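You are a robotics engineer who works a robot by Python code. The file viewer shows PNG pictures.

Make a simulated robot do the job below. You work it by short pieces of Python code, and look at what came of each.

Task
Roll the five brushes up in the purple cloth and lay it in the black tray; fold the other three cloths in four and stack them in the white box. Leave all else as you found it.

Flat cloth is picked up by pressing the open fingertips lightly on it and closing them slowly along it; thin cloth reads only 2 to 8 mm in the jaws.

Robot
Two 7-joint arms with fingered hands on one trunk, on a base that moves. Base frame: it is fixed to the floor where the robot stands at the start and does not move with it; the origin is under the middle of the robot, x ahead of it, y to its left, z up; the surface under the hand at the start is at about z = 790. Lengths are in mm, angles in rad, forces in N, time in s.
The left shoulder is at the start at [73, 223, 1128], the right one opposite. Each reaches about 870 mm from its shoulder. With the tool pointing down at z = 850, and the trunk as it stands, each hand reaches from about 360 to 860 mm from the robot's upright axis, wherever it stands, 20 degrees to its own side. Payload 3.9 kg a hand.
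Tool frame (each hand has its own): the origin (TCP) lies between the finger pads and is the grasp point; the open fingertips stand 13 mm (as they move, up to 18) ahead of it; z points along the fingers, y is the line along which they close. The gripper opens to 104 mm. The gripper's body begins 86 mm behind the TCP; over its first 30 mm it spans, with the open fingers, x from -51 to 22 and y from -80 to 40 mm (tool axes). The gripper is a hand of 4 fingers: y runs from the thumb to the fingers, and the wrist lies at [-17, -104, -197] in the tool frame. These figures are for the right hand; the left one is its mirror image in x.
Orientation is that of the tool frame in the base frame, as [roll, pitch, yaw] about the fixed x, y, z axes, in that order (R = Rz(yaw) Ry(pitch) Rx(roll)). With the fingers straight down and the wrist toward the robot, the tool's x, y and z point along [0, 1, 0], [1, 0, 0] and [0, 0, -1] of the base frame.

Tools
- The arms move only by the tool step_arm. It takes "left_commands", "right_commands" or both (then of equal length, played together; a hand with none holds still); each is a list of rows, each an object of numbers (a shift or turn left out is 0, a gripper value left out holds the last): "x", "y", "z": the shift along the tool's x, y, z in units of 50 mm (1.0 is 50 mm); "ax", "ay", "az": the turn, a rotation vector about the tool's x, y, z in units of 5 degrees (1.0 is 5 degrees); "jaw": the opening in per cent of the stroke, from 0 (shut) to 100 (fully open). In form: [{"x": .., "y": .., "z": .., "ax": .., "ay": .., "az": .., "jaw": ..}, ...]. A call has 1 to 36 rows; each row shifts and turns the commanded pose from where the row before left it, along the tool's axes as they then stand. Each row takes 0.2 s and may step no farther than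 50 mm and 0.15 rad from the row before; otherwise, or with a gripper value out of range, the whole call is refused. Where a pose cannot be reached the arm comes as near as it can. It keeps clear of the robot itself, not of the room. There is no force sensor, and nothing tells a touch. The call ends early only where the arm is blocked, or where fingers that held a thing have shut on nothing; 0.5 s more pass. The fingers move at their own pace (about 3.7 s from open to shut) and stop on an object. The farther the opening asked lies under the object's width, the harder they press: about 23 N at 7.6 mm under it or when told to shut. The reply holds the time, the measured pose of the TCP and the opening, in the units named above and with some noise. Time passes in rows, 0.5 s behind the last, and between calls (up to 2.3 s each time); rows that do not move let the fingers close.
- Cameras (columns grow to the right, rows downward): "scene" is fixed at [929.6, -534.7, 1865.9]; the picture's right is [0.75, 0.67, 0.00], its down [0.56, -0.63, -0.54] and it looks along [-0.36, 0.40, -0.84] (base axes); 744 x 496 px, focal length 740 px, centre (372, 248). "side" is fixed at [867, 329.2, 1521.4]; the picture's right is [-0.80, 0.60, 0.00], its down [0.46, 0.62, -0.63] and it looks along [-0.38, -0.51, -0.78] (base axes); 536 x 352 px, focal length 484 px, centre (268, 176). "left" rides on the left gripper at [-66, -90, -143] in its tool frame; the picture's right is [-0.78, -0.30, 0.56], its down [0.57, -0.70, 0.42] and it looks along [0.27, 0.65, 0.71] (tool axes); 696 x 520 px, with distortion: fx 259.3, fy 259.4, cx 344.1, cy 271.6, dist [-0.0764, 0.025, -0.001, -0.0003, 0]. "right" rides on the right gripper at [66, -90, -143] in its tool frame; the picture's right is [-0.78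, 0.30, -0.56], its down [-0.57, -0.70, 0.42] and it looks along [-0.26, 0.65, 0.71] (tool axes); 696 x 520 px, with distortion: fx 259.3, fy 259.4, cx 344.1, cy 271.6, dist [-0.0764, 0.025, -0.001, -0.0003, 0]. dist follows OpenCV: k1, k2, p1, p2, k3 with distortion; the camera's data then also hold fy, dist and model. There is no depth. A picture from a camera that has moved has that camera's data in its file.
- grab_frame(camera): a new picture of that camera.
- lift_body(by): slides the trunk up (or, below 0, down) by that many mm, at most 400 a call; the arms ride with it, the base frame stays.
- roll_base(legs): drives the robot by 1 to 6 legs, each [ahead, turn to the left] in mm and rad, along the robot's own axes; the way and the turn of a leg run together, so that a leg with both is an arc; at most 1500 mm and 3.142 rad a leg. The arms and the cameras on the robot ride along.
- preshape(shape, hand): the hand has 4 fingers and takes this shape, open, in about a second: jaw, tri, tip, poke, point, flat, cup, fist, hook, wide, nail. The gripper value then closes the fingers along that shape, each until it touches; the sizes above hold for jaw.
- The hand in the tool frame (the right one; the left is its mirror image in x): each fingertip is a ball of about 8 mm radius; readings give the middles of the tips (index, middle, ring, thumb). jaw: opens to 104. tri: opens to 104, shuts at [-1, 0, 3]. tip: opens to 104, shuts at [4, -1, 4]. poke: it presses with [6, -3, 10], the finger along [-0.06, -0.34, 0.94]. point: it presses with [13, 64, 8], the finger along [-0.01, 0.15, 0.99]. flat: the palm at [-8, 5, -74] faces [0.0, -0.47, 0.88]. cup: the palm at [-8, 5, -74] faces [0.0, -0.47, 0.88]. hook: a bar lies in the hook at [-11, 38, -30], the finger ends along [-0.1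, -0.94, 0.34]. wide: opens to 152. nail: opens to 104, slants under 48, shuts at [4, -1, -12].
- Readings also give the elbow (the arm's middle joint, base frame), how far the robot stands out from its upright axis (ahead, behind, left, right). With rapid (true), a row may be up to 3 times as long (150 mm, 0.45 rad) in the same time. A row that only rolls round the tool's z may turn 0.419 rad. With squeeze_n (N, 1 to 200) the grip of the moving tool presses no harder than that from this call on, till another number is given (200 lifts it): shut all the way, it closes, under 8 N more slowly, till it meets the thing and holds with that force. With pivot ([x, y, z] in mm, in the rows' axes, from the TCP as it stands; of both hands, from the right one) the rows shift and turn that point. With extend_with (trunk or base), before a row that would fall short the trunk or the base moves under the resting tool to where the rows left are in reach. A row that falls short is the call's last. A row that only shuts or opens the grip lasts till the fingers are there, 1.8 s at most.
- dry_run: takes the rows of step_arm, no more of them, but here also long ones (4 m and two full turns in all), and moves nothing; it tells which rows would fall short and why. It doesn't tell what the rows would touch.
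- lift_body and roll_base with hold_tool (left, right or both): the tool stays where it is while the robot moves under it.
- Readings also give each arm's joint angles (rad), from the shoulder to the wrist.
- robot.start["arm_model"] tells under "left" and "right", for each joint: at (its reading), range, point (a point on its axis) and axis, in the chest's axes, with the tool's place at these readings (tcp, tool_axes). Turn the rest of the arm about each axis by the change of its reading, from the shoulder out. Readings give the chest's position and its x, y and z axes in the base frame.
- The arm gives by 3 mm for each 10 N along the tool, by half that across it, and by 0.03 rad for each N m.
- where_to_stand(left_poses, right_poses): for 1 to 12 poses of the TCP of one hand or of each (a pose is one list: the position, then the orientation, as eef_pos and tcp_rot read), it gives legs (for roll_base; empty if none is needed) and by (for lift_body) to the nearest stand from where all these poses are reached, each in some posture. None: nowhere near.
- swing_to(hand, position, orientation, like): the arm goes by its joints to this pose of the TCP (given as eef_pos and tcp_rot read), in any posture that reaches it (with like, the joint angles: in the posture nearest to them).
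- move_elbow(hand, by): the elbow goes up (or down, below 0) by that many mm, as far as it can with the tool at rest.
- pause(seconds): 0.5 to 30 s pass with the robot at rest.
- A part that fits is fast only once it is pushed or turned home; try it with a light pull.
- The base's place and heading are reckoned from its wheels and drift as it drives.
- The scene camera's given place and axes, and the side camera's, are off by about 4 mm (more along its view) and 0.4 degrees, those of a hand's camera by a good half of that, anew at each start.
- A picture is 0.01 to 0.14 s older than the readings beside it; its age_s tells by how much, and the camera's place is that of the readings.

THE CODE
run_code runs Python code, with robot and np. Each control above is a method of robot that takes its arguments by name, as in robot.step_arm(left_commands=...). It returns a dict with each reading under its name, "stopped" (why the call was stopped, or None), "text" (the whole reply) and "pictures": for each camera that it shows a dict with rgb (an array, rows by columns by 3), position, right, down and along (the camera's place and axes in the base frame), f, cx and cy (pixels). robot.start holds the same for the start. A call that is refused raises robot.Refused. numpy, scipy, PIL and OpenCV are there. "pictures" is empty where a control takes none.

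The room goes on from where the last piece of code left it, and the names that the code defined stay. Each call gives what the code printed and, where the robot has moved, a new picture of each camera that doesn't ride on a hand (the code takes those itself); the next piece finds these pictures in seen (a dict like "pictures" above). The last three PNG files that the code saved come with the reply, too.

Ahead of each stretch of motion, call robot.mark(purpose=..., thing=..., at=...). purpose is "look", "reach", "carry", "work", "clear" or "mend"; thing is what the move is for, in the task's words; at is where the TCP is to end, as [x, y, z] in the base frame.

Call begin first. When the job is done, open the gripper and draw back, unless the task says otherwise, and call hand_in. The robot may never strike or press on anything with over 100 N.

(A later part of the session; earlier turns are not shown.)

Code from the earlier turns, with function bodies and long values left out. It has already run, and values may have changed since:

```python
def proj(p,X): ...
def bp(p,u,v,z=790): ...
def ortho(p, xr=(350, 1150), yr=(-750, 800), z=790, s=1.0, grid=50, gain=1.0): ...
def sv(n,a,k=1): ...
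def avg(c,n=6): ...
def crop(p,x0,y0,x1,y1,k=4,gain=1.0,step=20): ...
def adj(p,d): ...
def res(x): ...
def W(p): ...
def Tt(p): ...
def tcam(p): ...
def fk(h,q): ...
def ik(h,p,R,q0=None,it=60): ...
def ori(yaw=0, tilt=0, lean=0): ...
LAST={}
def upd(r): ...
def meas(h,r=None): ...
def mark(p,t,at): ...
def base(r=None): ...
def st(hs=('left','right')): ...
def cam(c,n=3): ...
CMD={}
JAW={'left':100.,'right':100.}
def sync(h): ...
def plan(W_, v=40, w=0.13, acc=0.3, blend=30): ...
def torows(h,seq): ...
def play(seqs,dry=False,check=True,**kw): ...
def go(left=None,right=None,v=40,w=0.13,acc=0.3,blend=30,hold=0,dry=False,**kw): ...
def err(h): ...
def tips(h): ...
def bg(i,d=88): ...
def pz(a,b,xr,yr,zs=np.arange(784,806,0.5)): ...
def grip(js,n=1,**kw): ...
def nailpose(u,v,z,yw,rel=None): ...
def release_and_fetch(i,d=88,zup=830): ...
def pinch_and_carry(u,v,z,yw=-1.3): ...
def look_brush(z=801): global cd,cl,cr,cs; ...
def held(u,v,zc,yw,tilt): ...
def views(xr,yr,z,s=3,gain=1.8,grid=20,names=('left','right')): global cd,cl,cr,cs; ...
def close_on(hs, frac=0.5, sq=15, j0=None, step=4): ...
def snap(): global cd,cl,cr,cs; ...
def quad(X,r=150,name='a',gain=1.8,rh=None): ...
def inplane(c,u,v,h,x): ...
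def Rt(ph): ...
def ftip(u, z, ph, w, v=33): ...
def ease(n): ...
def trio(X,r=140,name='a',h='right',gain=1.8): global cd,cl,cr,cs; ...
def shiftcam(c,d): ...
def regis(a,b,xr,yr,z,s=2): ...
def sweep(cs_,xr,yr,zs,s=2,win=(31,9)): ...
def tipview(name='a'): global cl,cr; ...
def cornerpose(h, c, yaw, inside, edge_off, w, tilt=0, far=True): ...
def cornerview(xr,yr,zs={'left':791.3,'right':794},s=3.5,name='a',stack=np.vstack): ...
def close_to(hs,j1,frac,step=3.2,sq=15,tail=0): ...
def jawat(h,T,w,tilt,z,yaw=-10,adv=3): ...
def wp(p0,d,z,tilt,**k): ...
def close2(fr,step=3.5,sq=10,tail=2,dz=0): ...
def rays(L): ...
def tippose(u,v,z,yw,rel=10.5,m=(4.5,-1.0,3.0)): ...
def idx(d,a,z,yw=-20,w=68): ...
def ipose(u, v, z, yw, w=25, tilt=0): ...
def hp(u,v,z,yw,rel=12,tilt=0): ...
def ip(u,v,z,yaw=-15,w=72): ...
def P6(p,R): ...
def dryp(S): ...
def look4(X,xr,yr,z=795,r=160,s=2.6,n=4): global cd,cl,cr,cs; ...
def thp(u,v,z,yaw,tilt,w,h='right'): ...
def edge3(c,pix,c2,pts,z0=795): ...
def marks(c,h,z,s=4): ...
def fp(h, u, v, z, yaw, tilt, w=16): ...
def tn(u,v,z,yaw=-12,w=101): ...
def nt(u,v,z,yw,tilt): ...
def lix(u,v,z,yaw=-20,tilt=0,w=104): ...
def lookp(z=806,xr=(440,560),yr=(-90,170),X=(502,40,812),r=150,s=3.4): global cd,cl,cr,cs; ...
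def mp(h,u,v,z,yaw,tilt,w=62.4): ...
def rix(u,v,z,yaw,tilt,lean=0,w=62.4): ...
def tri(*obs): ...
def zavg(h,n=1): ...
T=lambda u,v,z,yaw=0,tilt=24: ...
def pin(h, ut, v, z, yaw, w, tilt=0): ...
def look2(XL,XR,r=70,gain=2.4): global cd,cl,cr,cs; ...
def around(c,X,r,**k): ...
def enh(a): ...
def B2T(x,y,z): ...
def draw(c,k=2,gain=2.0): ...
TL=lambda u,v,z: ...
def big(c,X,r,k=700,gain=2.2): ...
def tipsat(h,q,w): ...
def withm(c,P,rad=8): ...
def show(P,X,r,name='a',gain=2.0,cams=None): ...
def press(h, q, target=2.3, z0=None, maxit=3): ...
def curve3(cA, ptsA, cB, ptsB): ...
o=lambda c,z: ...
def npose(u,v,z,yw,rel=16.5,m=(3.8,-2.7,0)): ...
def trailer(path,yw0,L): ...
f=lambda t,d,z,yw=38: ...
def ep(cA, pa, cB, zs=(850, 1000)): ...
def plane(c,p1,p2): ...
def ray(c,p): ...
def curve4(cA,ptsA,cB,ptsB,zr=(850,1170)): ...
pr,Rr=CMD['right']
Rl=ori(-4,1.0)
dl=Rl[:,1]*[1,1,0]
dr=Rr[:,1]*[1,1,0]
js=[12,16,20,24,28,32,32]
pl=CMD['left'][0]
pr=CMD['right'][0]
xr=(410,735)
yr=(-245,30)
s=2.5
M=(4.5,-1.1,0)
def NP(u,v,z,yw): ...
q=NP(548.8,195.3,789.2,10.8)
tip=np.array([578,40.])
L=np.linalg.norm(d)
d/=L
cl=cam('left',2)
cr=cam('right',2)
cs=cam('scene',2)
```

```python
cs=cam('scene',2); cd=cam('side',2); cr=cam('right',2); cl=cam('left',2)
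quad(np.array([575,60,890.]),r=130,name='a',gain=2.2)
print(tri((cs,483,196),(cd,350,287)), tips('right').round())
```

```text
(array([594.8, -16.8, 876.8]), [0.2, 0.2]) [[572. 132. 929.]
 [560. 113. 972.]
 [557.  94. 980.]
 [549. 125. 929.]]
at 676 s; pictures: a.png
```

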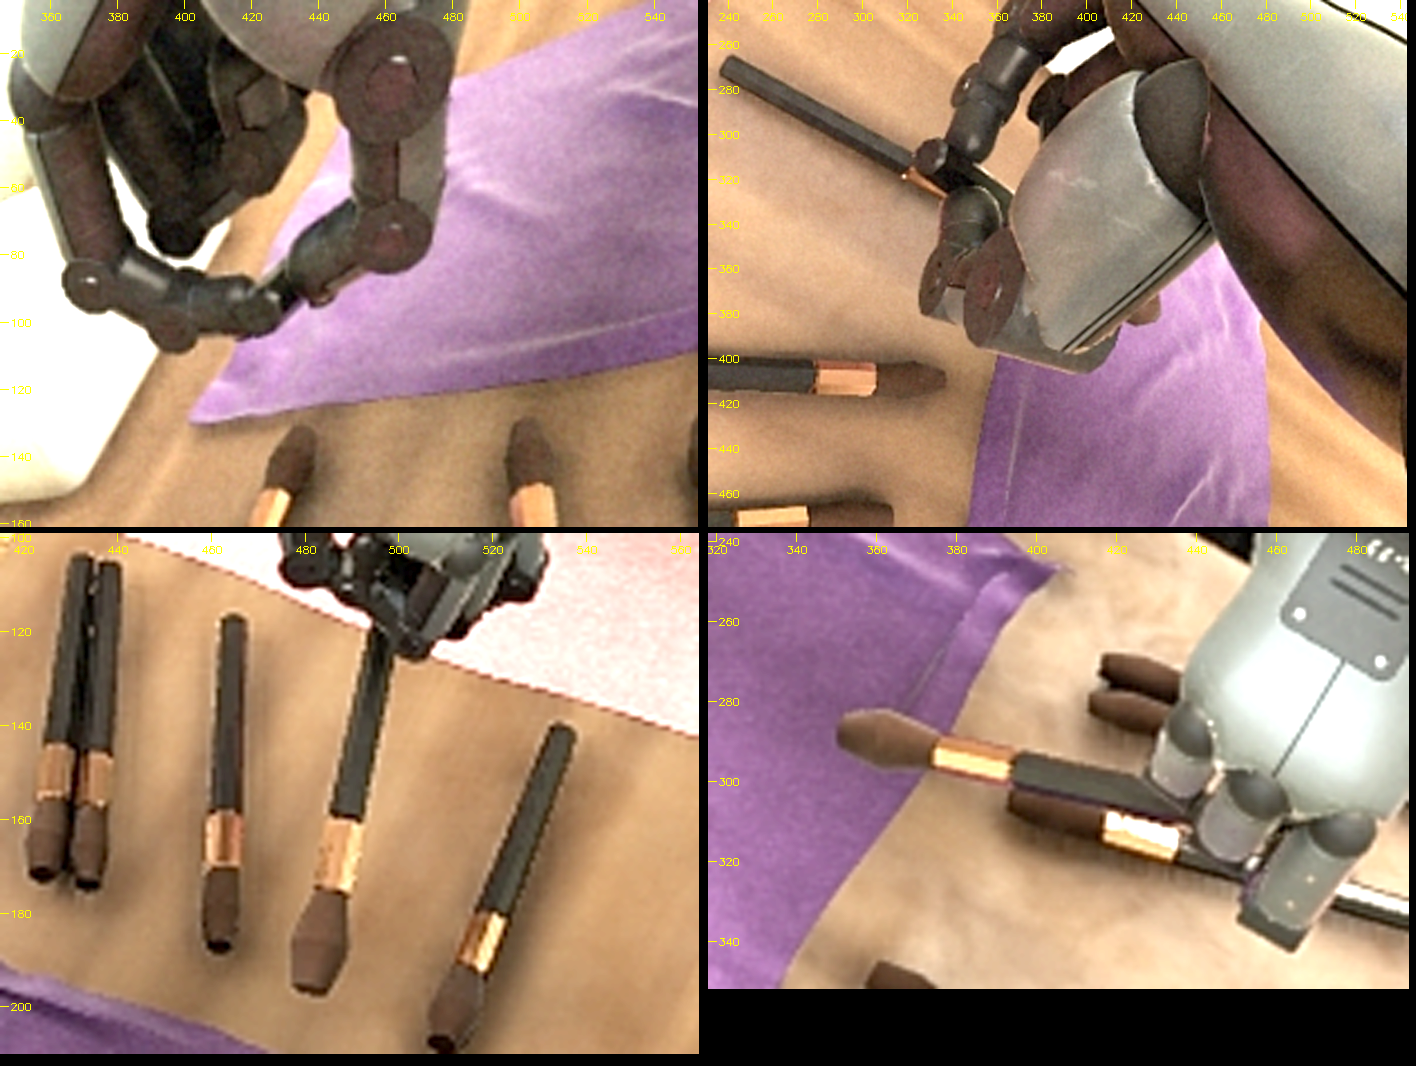

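```python
q=NP(518,-15,952,0)
mark('carry','brushes',q['p'])
go(right=[q],v=22,squeeze_n=2,hold=2); st()
cs=cam('scene',2); cd=cam('side',2); cr=cam('right',2); cl=cam('left',2)
quad(np.array([518,-50,890.]),r=150,name='a',gain=2.2)
```

```text
STOPPED stopped in row 7 (right hand): the held thing left the tool; the commanded pose is now the measured one
Traceback (most recent call last):
  File "code220", line 3, in <module>
    go(right=[q],v=22,squeeze_n=2,hold=2); st()
    ~~^^^^^^^^^^^^^^^^^^^^^^^^^^^^^^^^^^^
  File "code11", line 67, in go
    return play(s,dry=dry,**kw)
  File "code11", line 61, in play
    raise RuntimeError('stopped')
RuntimeError: stopped
at 678 s; pictures: scene, side
```

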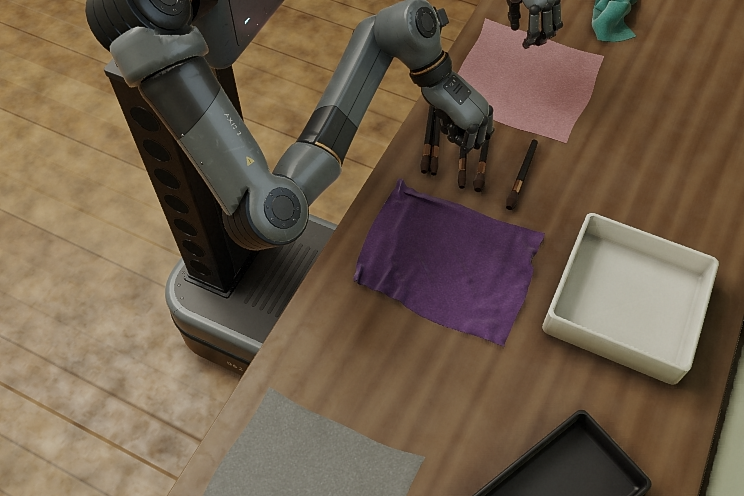

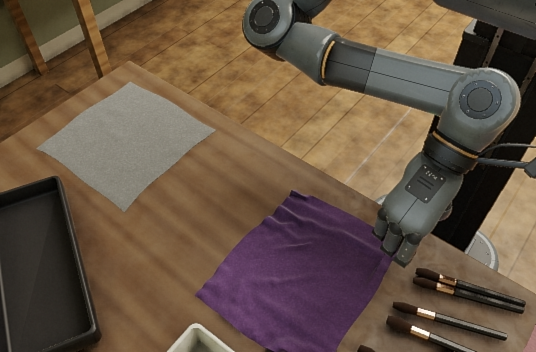

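```python
st()
cs=cam('scene',4); cd=cam('side',4); cr=cam('right',4); cl=cam('left',4)
xr=(395,660); yr=(20,235); s=3.2
sv('c',np.hstack([ortho(c,xr,yr,799.5,s,gain=2.6,grid=10) for c in (cr,cl)]))
```

```text
left [530.2 334.3 916.2] rot [  0.1  -0.1 -34.7] w 31.7 jaw q [-0.27  0.7   0.15  2.2   1.01 -1.28 -0.39]
right [533.4  27.8 940.6] rot [ 0.3  0.  -7.3] w 0.0 nail q [ 0.72  0.49 -1.28  2.12  0.18 -1.81  1.65]
t 677.9 base [ 98.361 -12.601   0.019] chest z 1258.9 stopped stopped in row 7 (right hand): the held thing left the tool; the commanded pose is now the measured one
at 678 s; pictures: c.png
```

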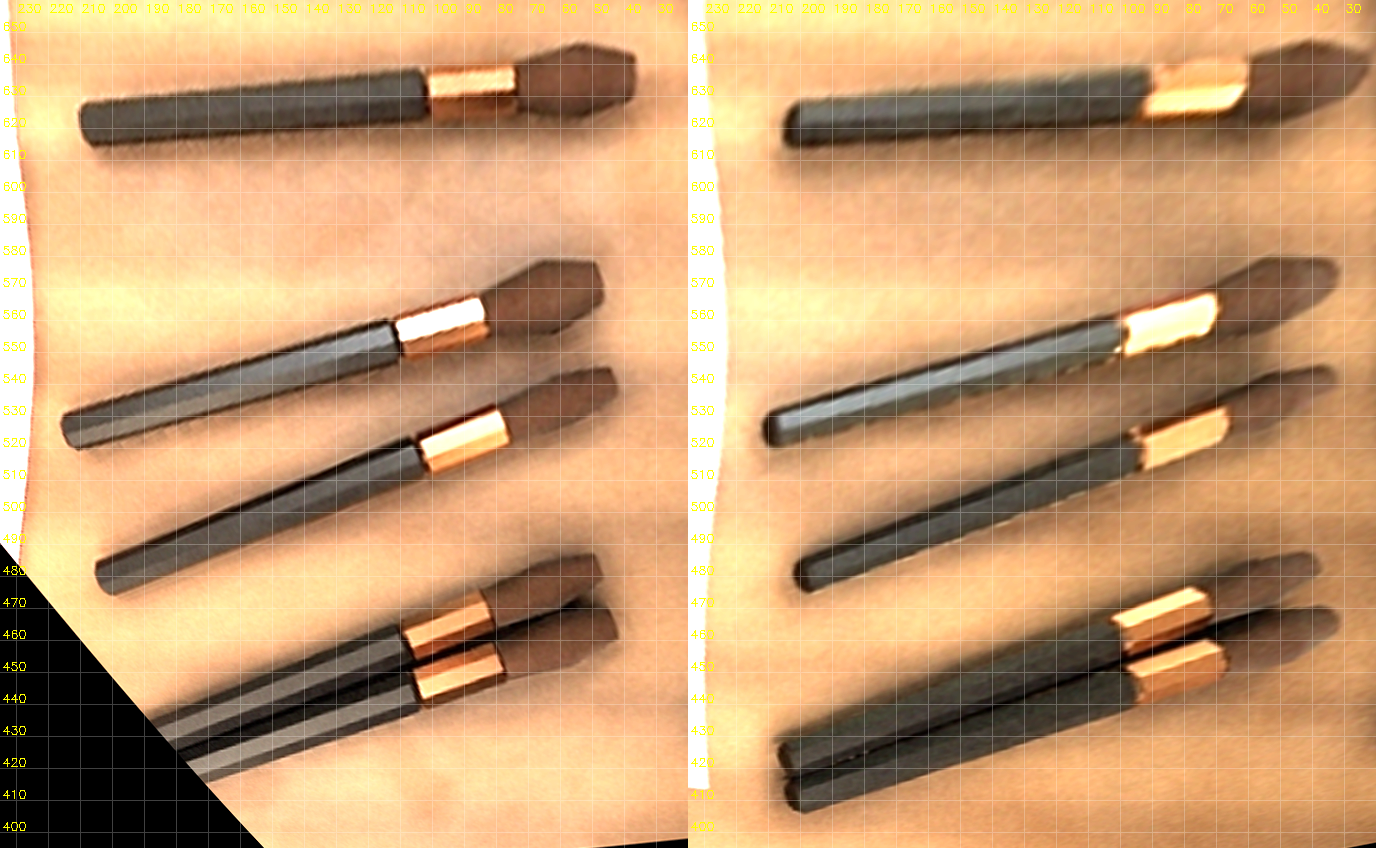

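```python
qa=NP(549,129,789.2,15.8)
seq=[(qa['p']+[0,0,30],qa['R']),(qa['p'],qa['R']),(qa['p']+[0,0,40],qa['R'])]
for (u,v,yw) in ((545,40,55),(535,-40,100),(525,-90,140),(518,-106,180)):
    q=NP(u,v,840,yw); seq.append((q['p'],q['R']))
q=NP(518,-106,792,180); seq.append((q['p'],q['R']))
d=dryp({'right':seq}); print(d['text'][:1200])
for j in robot.start['arm_model']['right']['joints'] if 'joints' in robot.start['arm_model']['right'] else []: print(j['range'])
print(robot.start['arm_model']['right'].keys())
```

```text
every row is in reach
every row is in reach
right fingertips at the last pose, as now bent (base frame): [[524.0, 32.0, 804.0], [528.0, 50.0, 838.0], [531.0, 69.0, 847.0], [534.0, 40.0, 805.0]]
dict_keys(['at', 'range', 'point', 'axis', 'slides', 'tcp', 'tool_axes'])
at 678 s; pictures: scene, side
```

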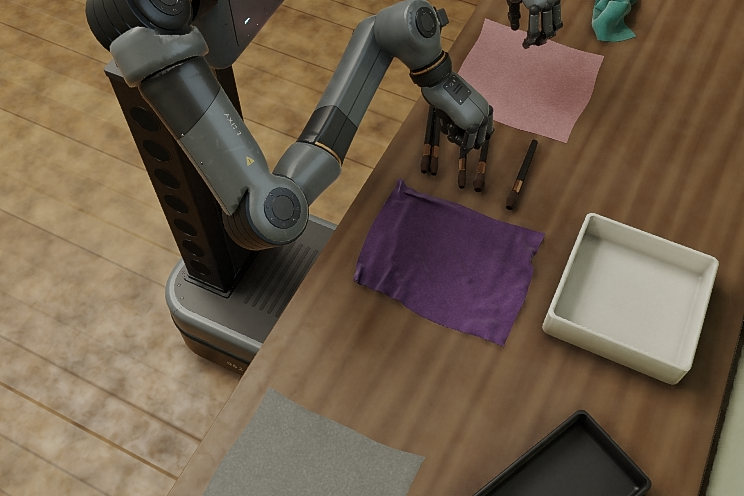

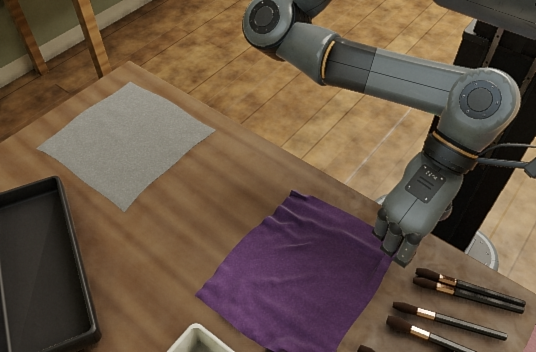

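```python
def pick(u,v,yw,z=789.2,jaw=22,via=()):
    q=NP(u,v,z,yw); mark('reach','brushes',q['p'])
    w=[dict(x) for x in via]+[dict(p=q['p']+[0,0,40],R=q['R'],r=20),dict(p=q['p']+[0,0,7],R=q['R'],r=2,v=18),dict(p=q['p'],R=q['R'],v=5)]; w[0]['jaw']=jaw
    go(right=w,v=38,w=0.14,squeeze_n=5); e=zavg('right')
    grip({'right':0},1,squeeze_n=5); print('pick err',e.round(1),'w',LAST['right_grip_width']); return LAST['right_grip_width']
w_=pick(549.2,129.3,15.8)
if 5<w_<14:
    p,R=CMD['right']
    mark('carry','brushes',NP(518,-103,793,180)['p'])
    go(right=[dict(p=p+[0,0,30],r=10,v=9),dict(NP(545,40,850,55),r=40),dict(NP(530,-60,850,115),r=40),dict(NP(518,-103,825,180),r=10),dict(NP(518,-103,793,180),v=9)],v=36,w=0.14)
    st(); print(zavg('right'))
cs=cam('scene',2); cd=cam('side',2); cr=cam('right',2); cl=cam('left',2)
show([],(518,-103,800),160)
```

```text
pick err [1.4 1.4 6.9] w 4.4
at 682 s; pictures: scene, side, a.png
```

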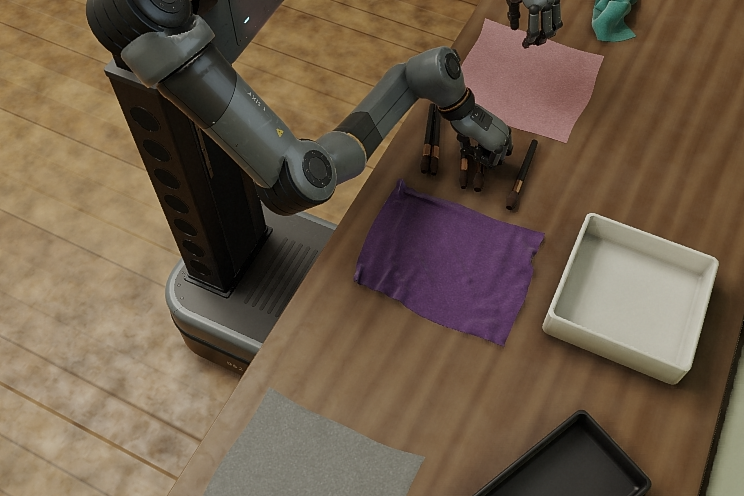

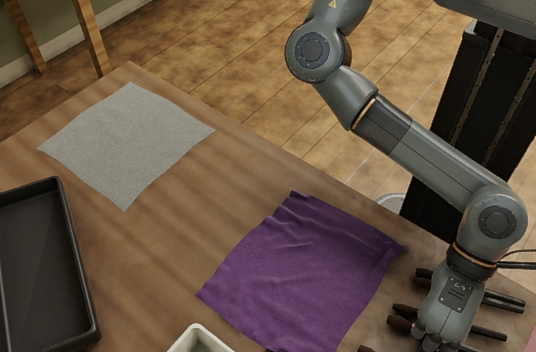

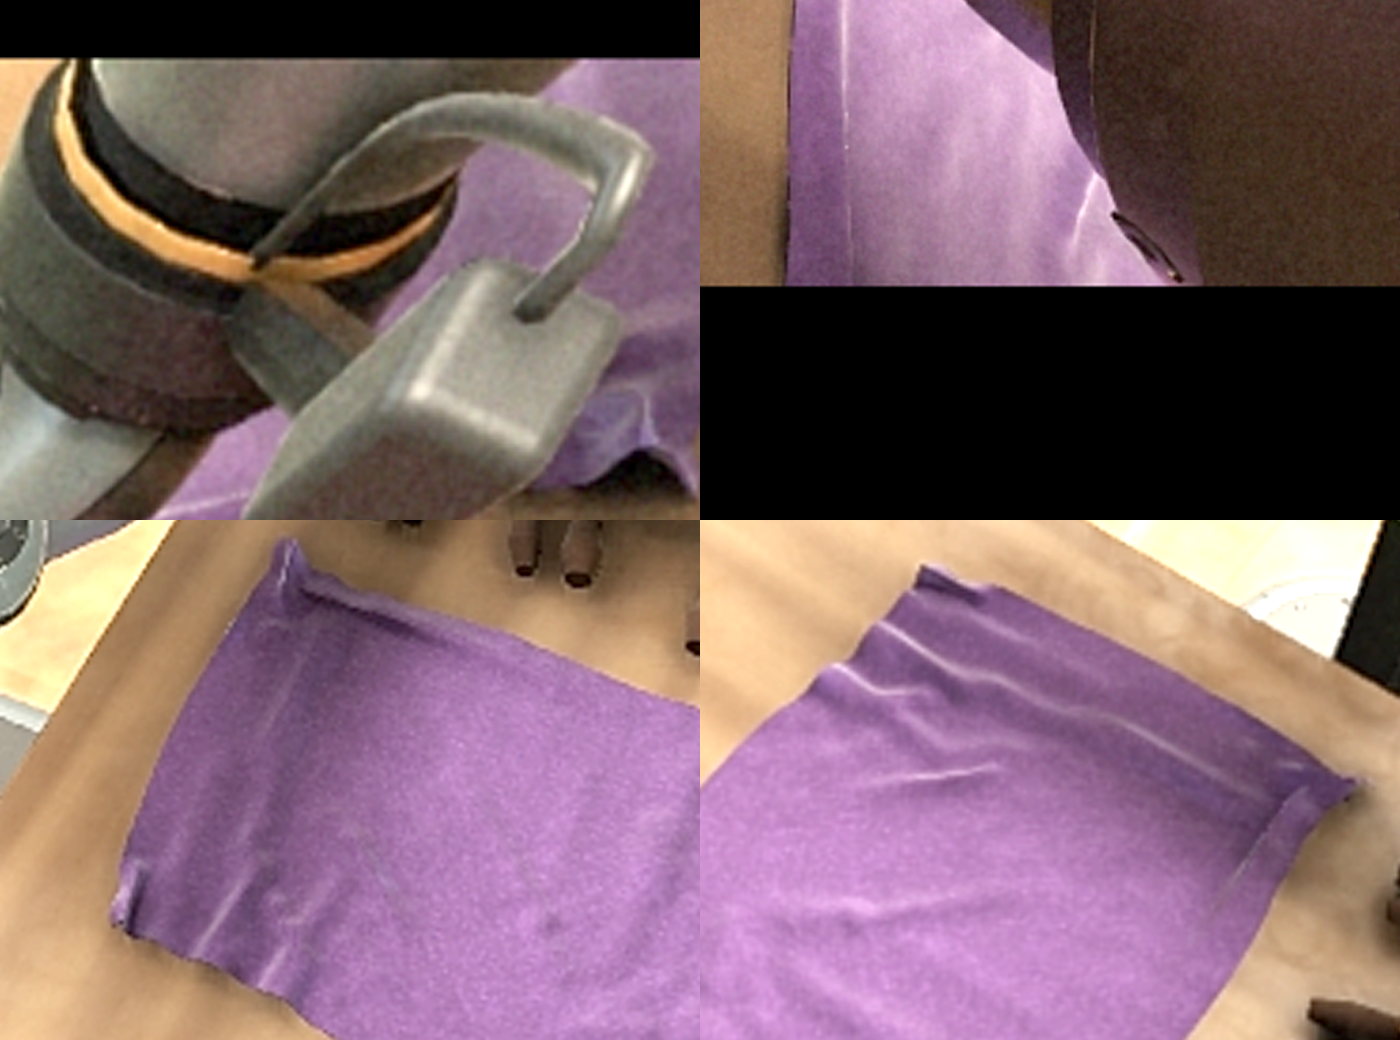

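```python
st(); print(zavg('right'),tips('right').round(1))
show([],(540,129,803),70,gain=2.6)
```

```text
left [529.3 334.9 916.9] rot [  0.1  -0.1 -34.7] w 31.7 jaw q [-0.27  0.7   0.15  2.2   1.01 -1.28 -0.39]
right [550.4 126.9 795.4] rot [0.1 0.3 4.7] w 4.4 nail q [ 0.76  0.21 -1.5   1.52  0.1  -1.35  1.64]
t 682.1 base [ 98.361 -12.601   0.019] chest z 1258.2 stopped None
[-0.28940433  1.95728237  6.2       ] [[558.2 136.  806.4]
 [548.5 115.5 845. ]
 [546.2  96.2 851.4]
 [536.  126.6 808.5]]
at 682 s; pictures: a.png
```

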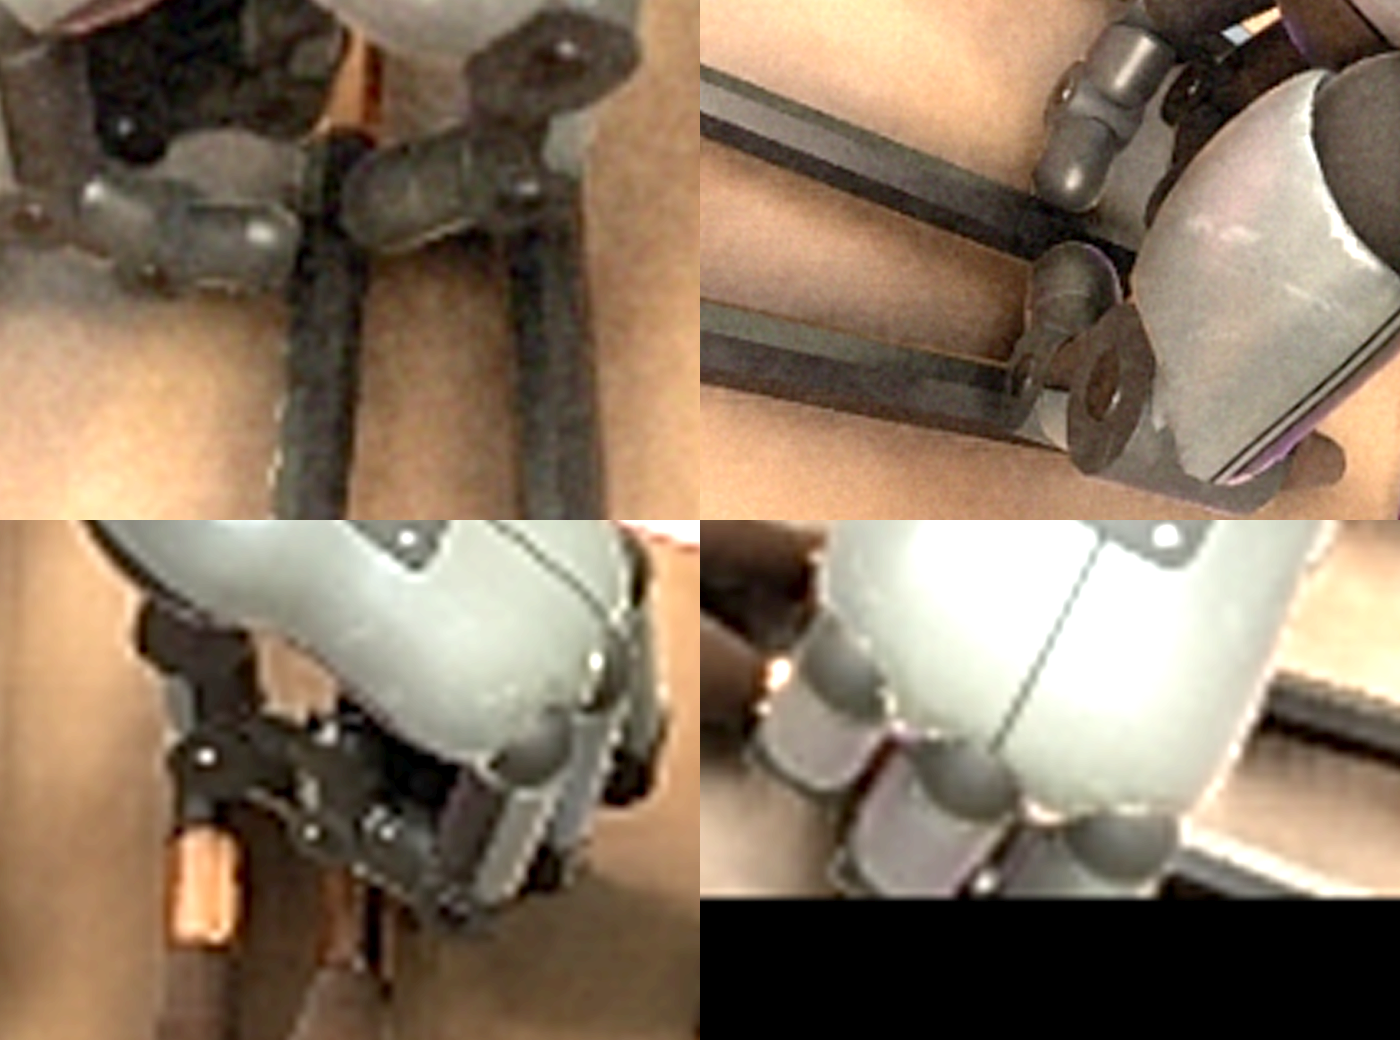

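```python
n_=np.array([0.962,0.272]); c=np.array([549.2,129.3])
mark('mend','brushes',NP(*(c+16*n_),789.2,15.8)['p'])
go(right=[dict(NP(*c,796.6,15.8),r=1),dict(NP(*(c+16*n_),796.3,15.8))],v=7)
grip({'right':22},2)
cs=cam('scene',2); cd=cam('side',2); cr=cam('right',2); cl=cam('left',2)
xr=(395,660); yr=(20,235); s=3.2
sv('c',np.hstack([ortho(c_,xr,yr,799.5,s,gain=2.6,grid=10) for c_ in (cr,cl)])); print(zavg('right'))
```

```text
[ 0.23005837 -0.31978278 -0.2       ]
at 685 s; pictures: scene, side, c.png
```

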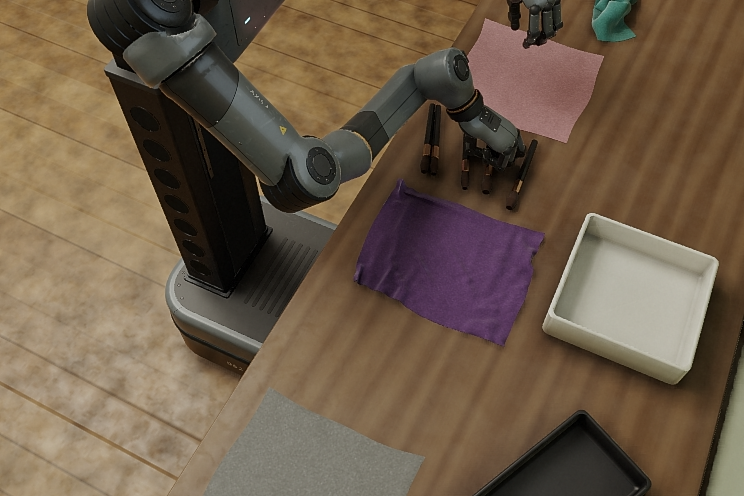

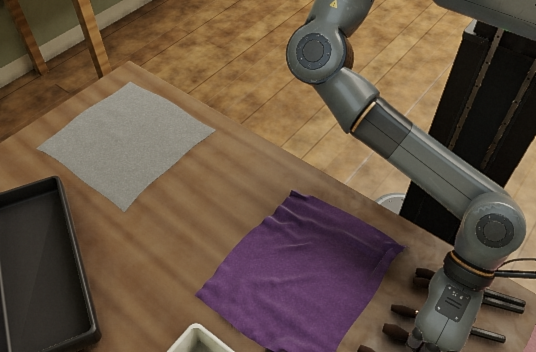

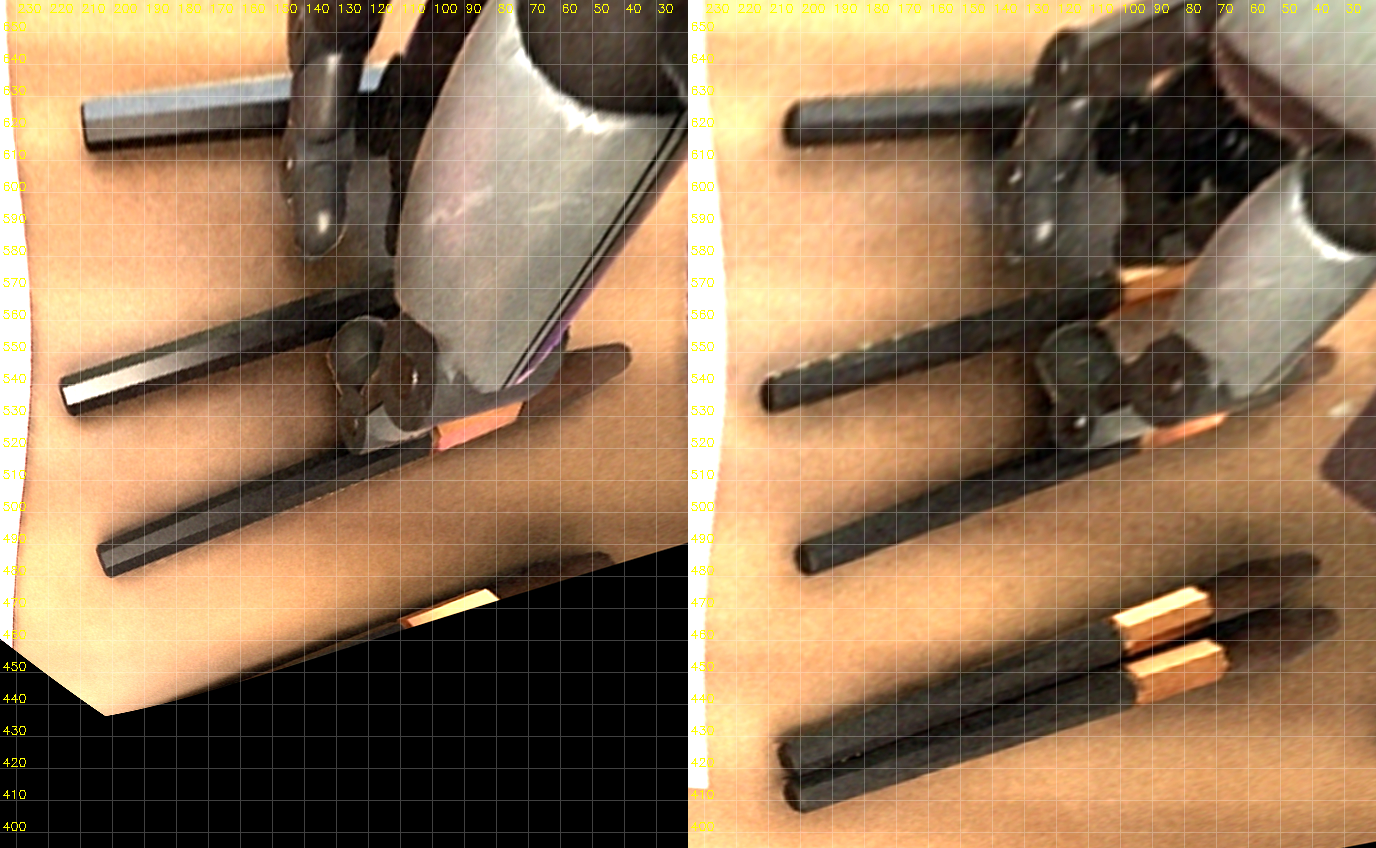

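```python
c2=c+21.5*n_+np.array([0.5,-2.5])
go(right=[dict(NP(*c2,794,16.5),jaw=17,r=1),dict(NP(*c2,789.6,16.5))],v=4,hold=1)
e=zavg('right'); print(e)
if e[2]<1.5:
    grip({'right':0},1,squeeze_n=5); st()
    if 5<LAST['right_grip_width']<14:
        p,R=CMD['right']
        mark('carry','brushes',NP(518,-103,793,180)['p'])
        go(right=[dict(p=p+[0,0,30],r=10,v=9),dict(NP(555,40,850,55),r=40),dict(NP(535,-60,850,115),r=40),dict(NP(518,-103,825,180),r=10),dict(NP(518,-103,793,180),v=9)],v=36,w=0.14)
        st(); print(zavg('right'))
cs=cam('scene',2); cd=cam('side',2); cr=cam('right',2); cl=cam('left',2)
show([],CMD['right'][0],160)
```

```text
[-0.1329143   0.61775077  0.4       ]
left [530.4 335.  916.2] rot [  0.1  -0.1 -34.7] w 31.7 jaw q [-0.27  0.7   0.15  2.2   1.01 -1.28 -0.39]
right [571.7 128.8 790. ] rot [-0.1 -0.1  5.7] w 10.3 nail q [ 0.78  0.19 -1.49  1.45  0.12 -1.29  1.61]
t 687.2 base [ 98.361 -12.601   0.019] chest z 1258.0 stopped None
left [530.5 335.  916.1] rot [  0.1  -0.1 -34.7] w 31.7 jaw q [-0.27  0.7   0.15  2.2   1.01 -1.28 -0.4 ]
right [517.1 -98.2 792.9] rot [  0.2   0.  169. ] w 8.6 nail q [ 1.22  0.67 -1.69  1.53  2.03 -1.25 -2.03]
t 693.5 base [ 98.361 -12.601   0.019] chest z 1259.7 stopped None
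[-0.67206693  0.14064281 -0.1       ]
at 694 s; pictures: scene, side, a.png
```

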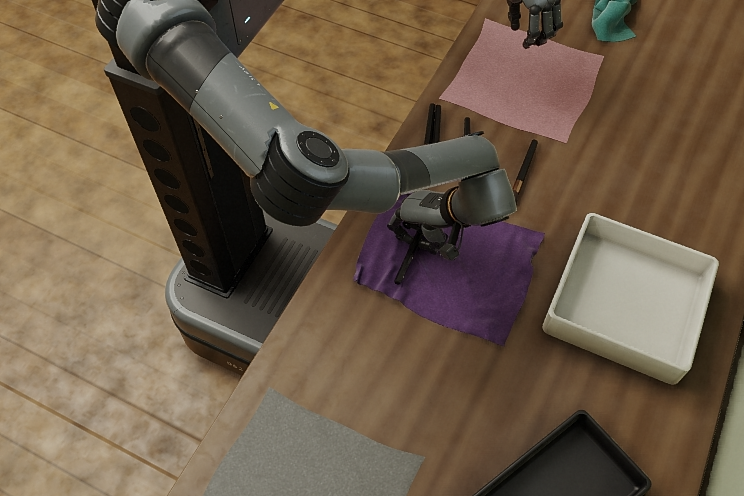

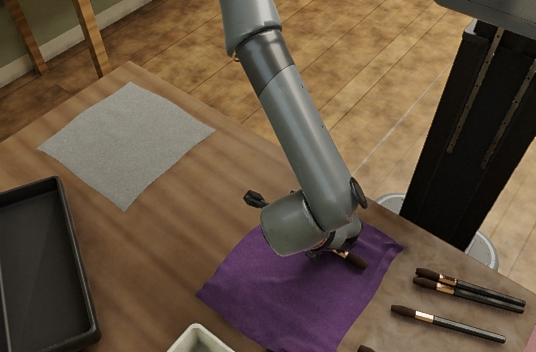

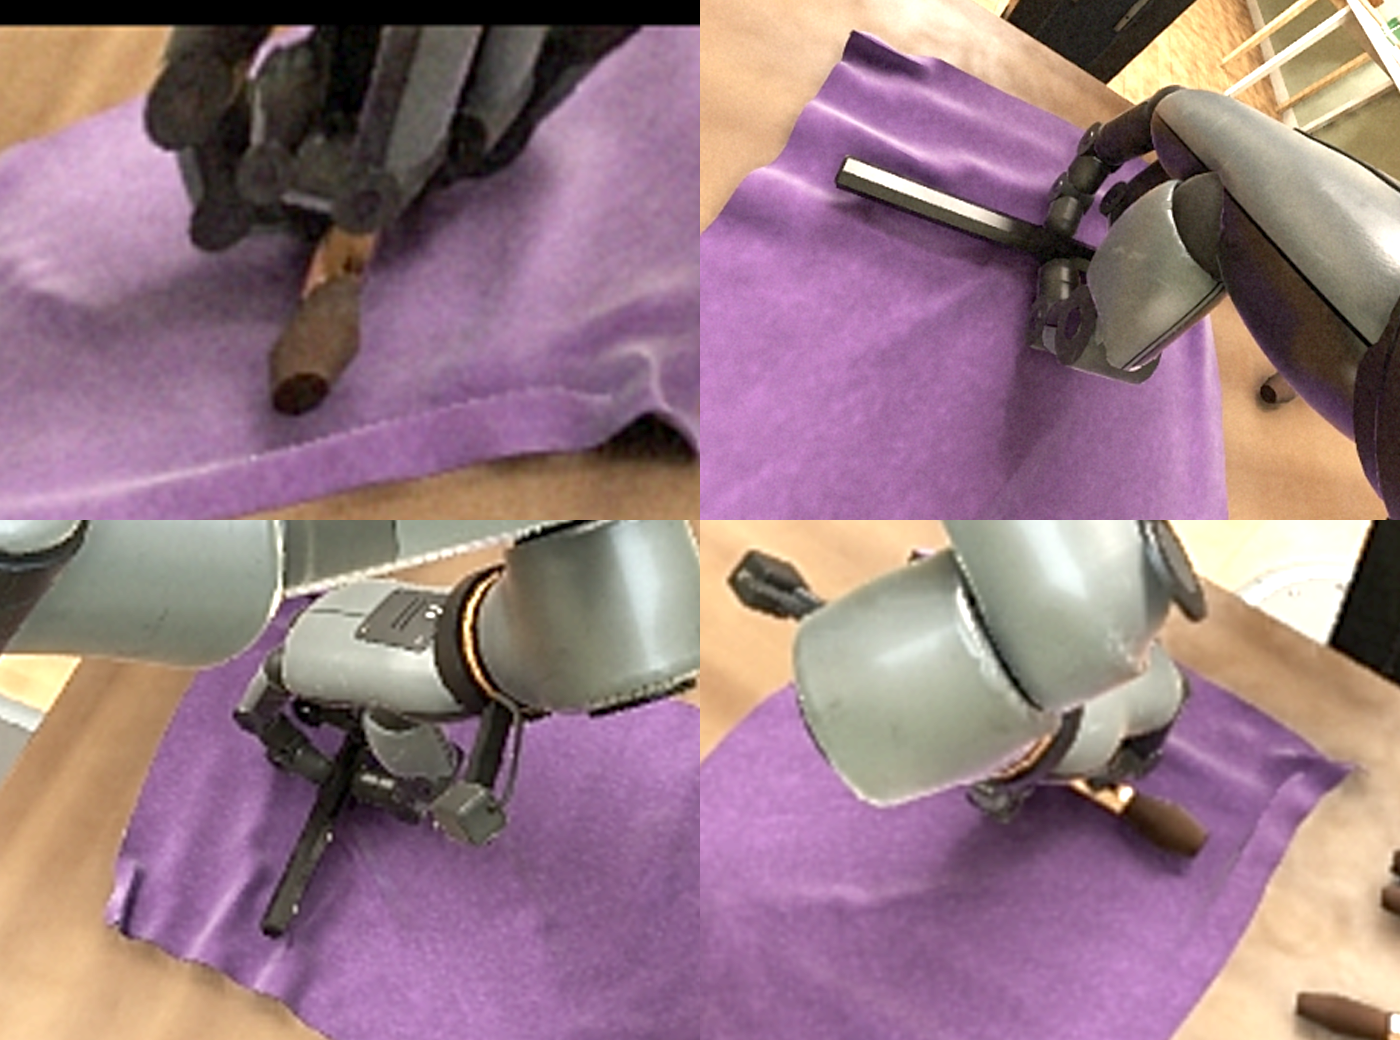

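```python
p,R=CMD['right']
go(right=[dict(p=p-[0,0,1.2],R=R)],v=4); grip({'right':19},2)
q=NP(444.8,123.8,789.3,19)
mark('reach','brushes',q['p'])
go(right=[dict(p=p+[0,0,35],r=15,v=20),dict(NP(505,-60,865,115),r=50,jaw=33),dict(NP(470,50,865,55),r=40),dict(p=q['p']+[0,0,35],R=q['R'])],v=40,w=0.14)
cs=cam('scene',2); cd=cam('side',2); cr=cam('right',2); cl=cam('left',2)
xr=(395,660); yr=(20,235); s=3.2
sv('c',np.hstack([ortho(c_,xr,yr,799.5,s,gain=2.6,grid=10) for c_ in (cr,cl)]))
xr=(410,735); yr=(-245,30); s=2.5
sv('b',np.hstack([ortho(c_,xr,yr,801,s,gain=2.6,grid=10) for c_ in (cs,cd)])); st()
```

```text
left [530.5 335.1 916.1] rot [  0.1  -0.1 -34.7] w 31.7 jaw q [-0.27  0.7   0.15  2.2   1.01 -1.28 -0.39]
right [446.9 119.7 823.9] rot [0.  0.1 8. ] w 33.9 nail q [ 0.61  0.26 -1.57  1.83 -0.06 -1.56  1.64]
t 701.0 base [ 98.361 -12.601   0.019] chest z 1258.9 stopped None
at 701 s; pictures: scene, side, c.png, b.png
```

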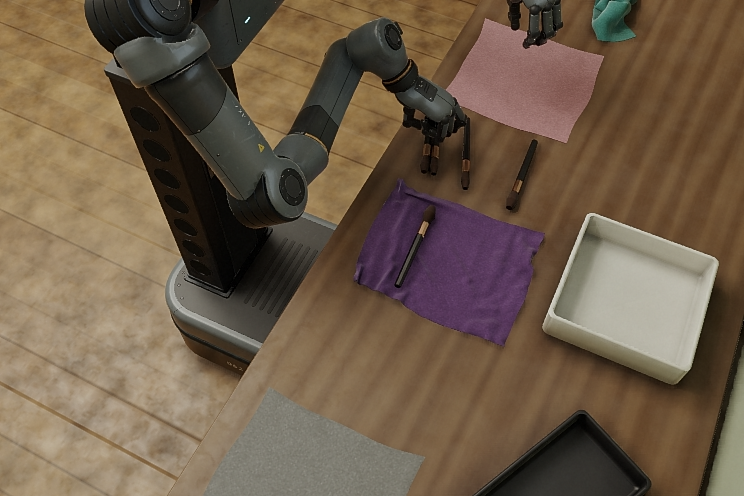

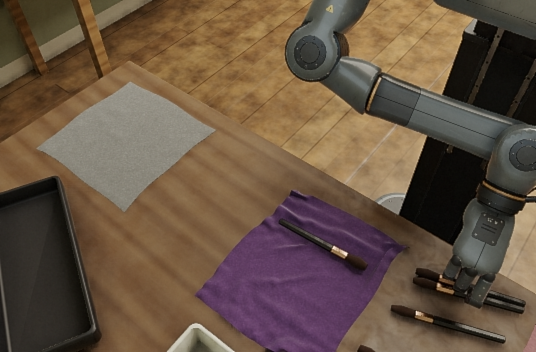

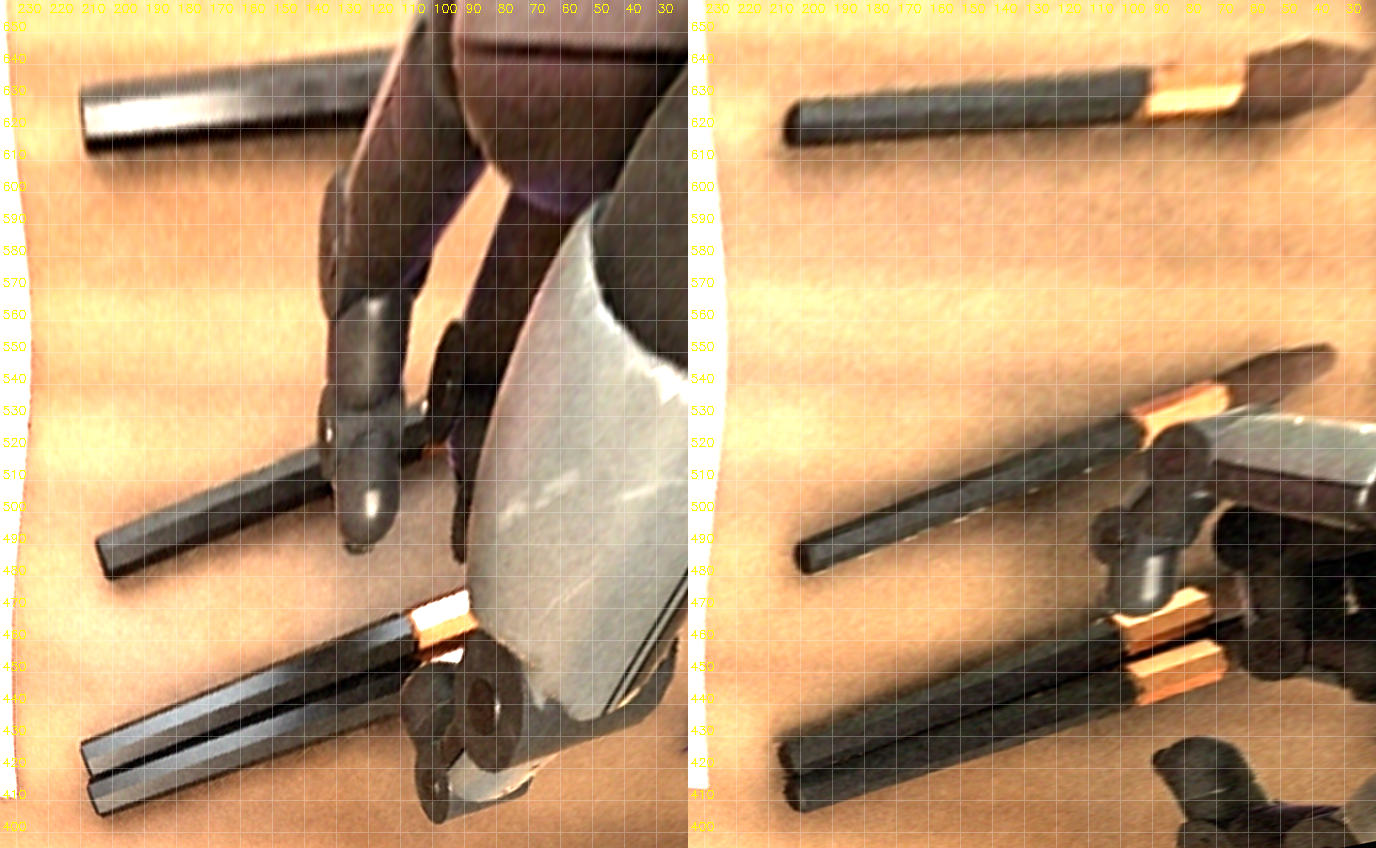

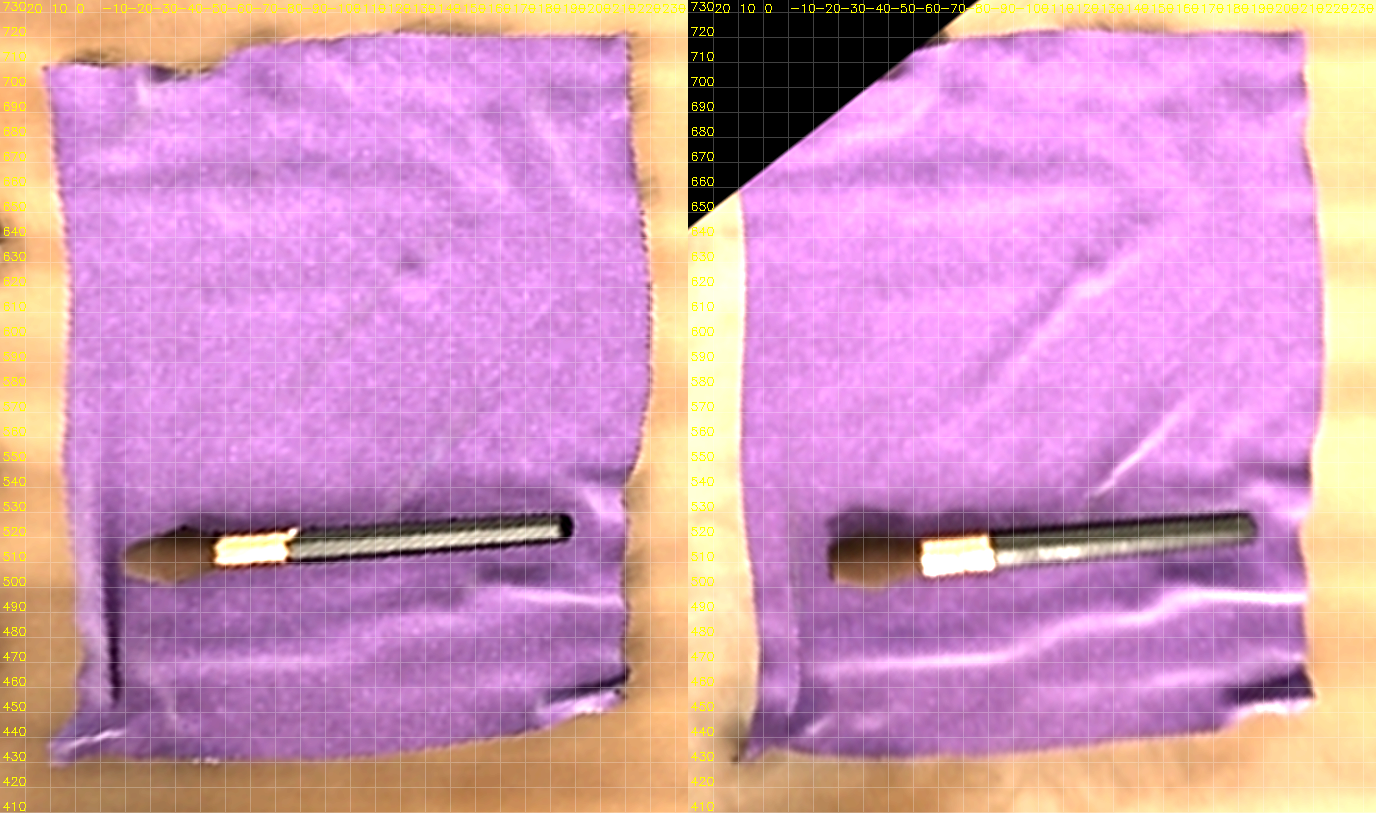

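```python
q=NP(446,124.5,789.3,20)
go(right=[dict(p=q['p']+[0,0,12],R=q['R'],r=2,v=16),dict(p=q['p'],R=q['R'],v=5)],v=20)
e=zavg('right'); print(e)
if e[2]<1.5:
    grip({'right':0},1,squeeze_n=5); st()
    mark('carry','brushes',q['p']+[0,0,14])
    go(right=[dict(p=q['p']+[0,0,14])],v=7); st()
cs=cam('scene',2); cd=cam('side',2); cr=cam('right',2); cl=cam('left',2)
show([],(446,124,810),110,gain=2.4)
```

```text
[0.07730951 0.26278391 0.7       ]
left [530.3 335.  916.2] rot [  0.1  -0.1 -34.7] w 31.7 jaw q [-0.27  0.7   0.15  2.2   1.01 -1.28 -0.39]
right [448.  120.5 790.3] rot [0.  0.2 8.9] w 22.2 nail q [ 0.59  0.25 -1.6   1.74 -0.09 -1.47  1.66]
t 707.7 base [ 98.361 -12.601   0.019] chest z 1258.9 stopped None
left [530.3 335.  916. ] rot [  0.1  -0.1 -34.7] w 31.7 jaw q [-0.27  0.7   0.15  2.2   1.01 -1.28 -0.39]
right [447.8 120.7 803.4] rot [0.  0.1 9. ] w 19.8 nail q [ 0.61  0.26 -1.59  1.78 -0.07 -1.5   1.65]
t 708.7 base [ 98.361 -12.601   0.019] chest z 1258.4 stopped None
at 709 s; pictures: scene, side, a.png
```

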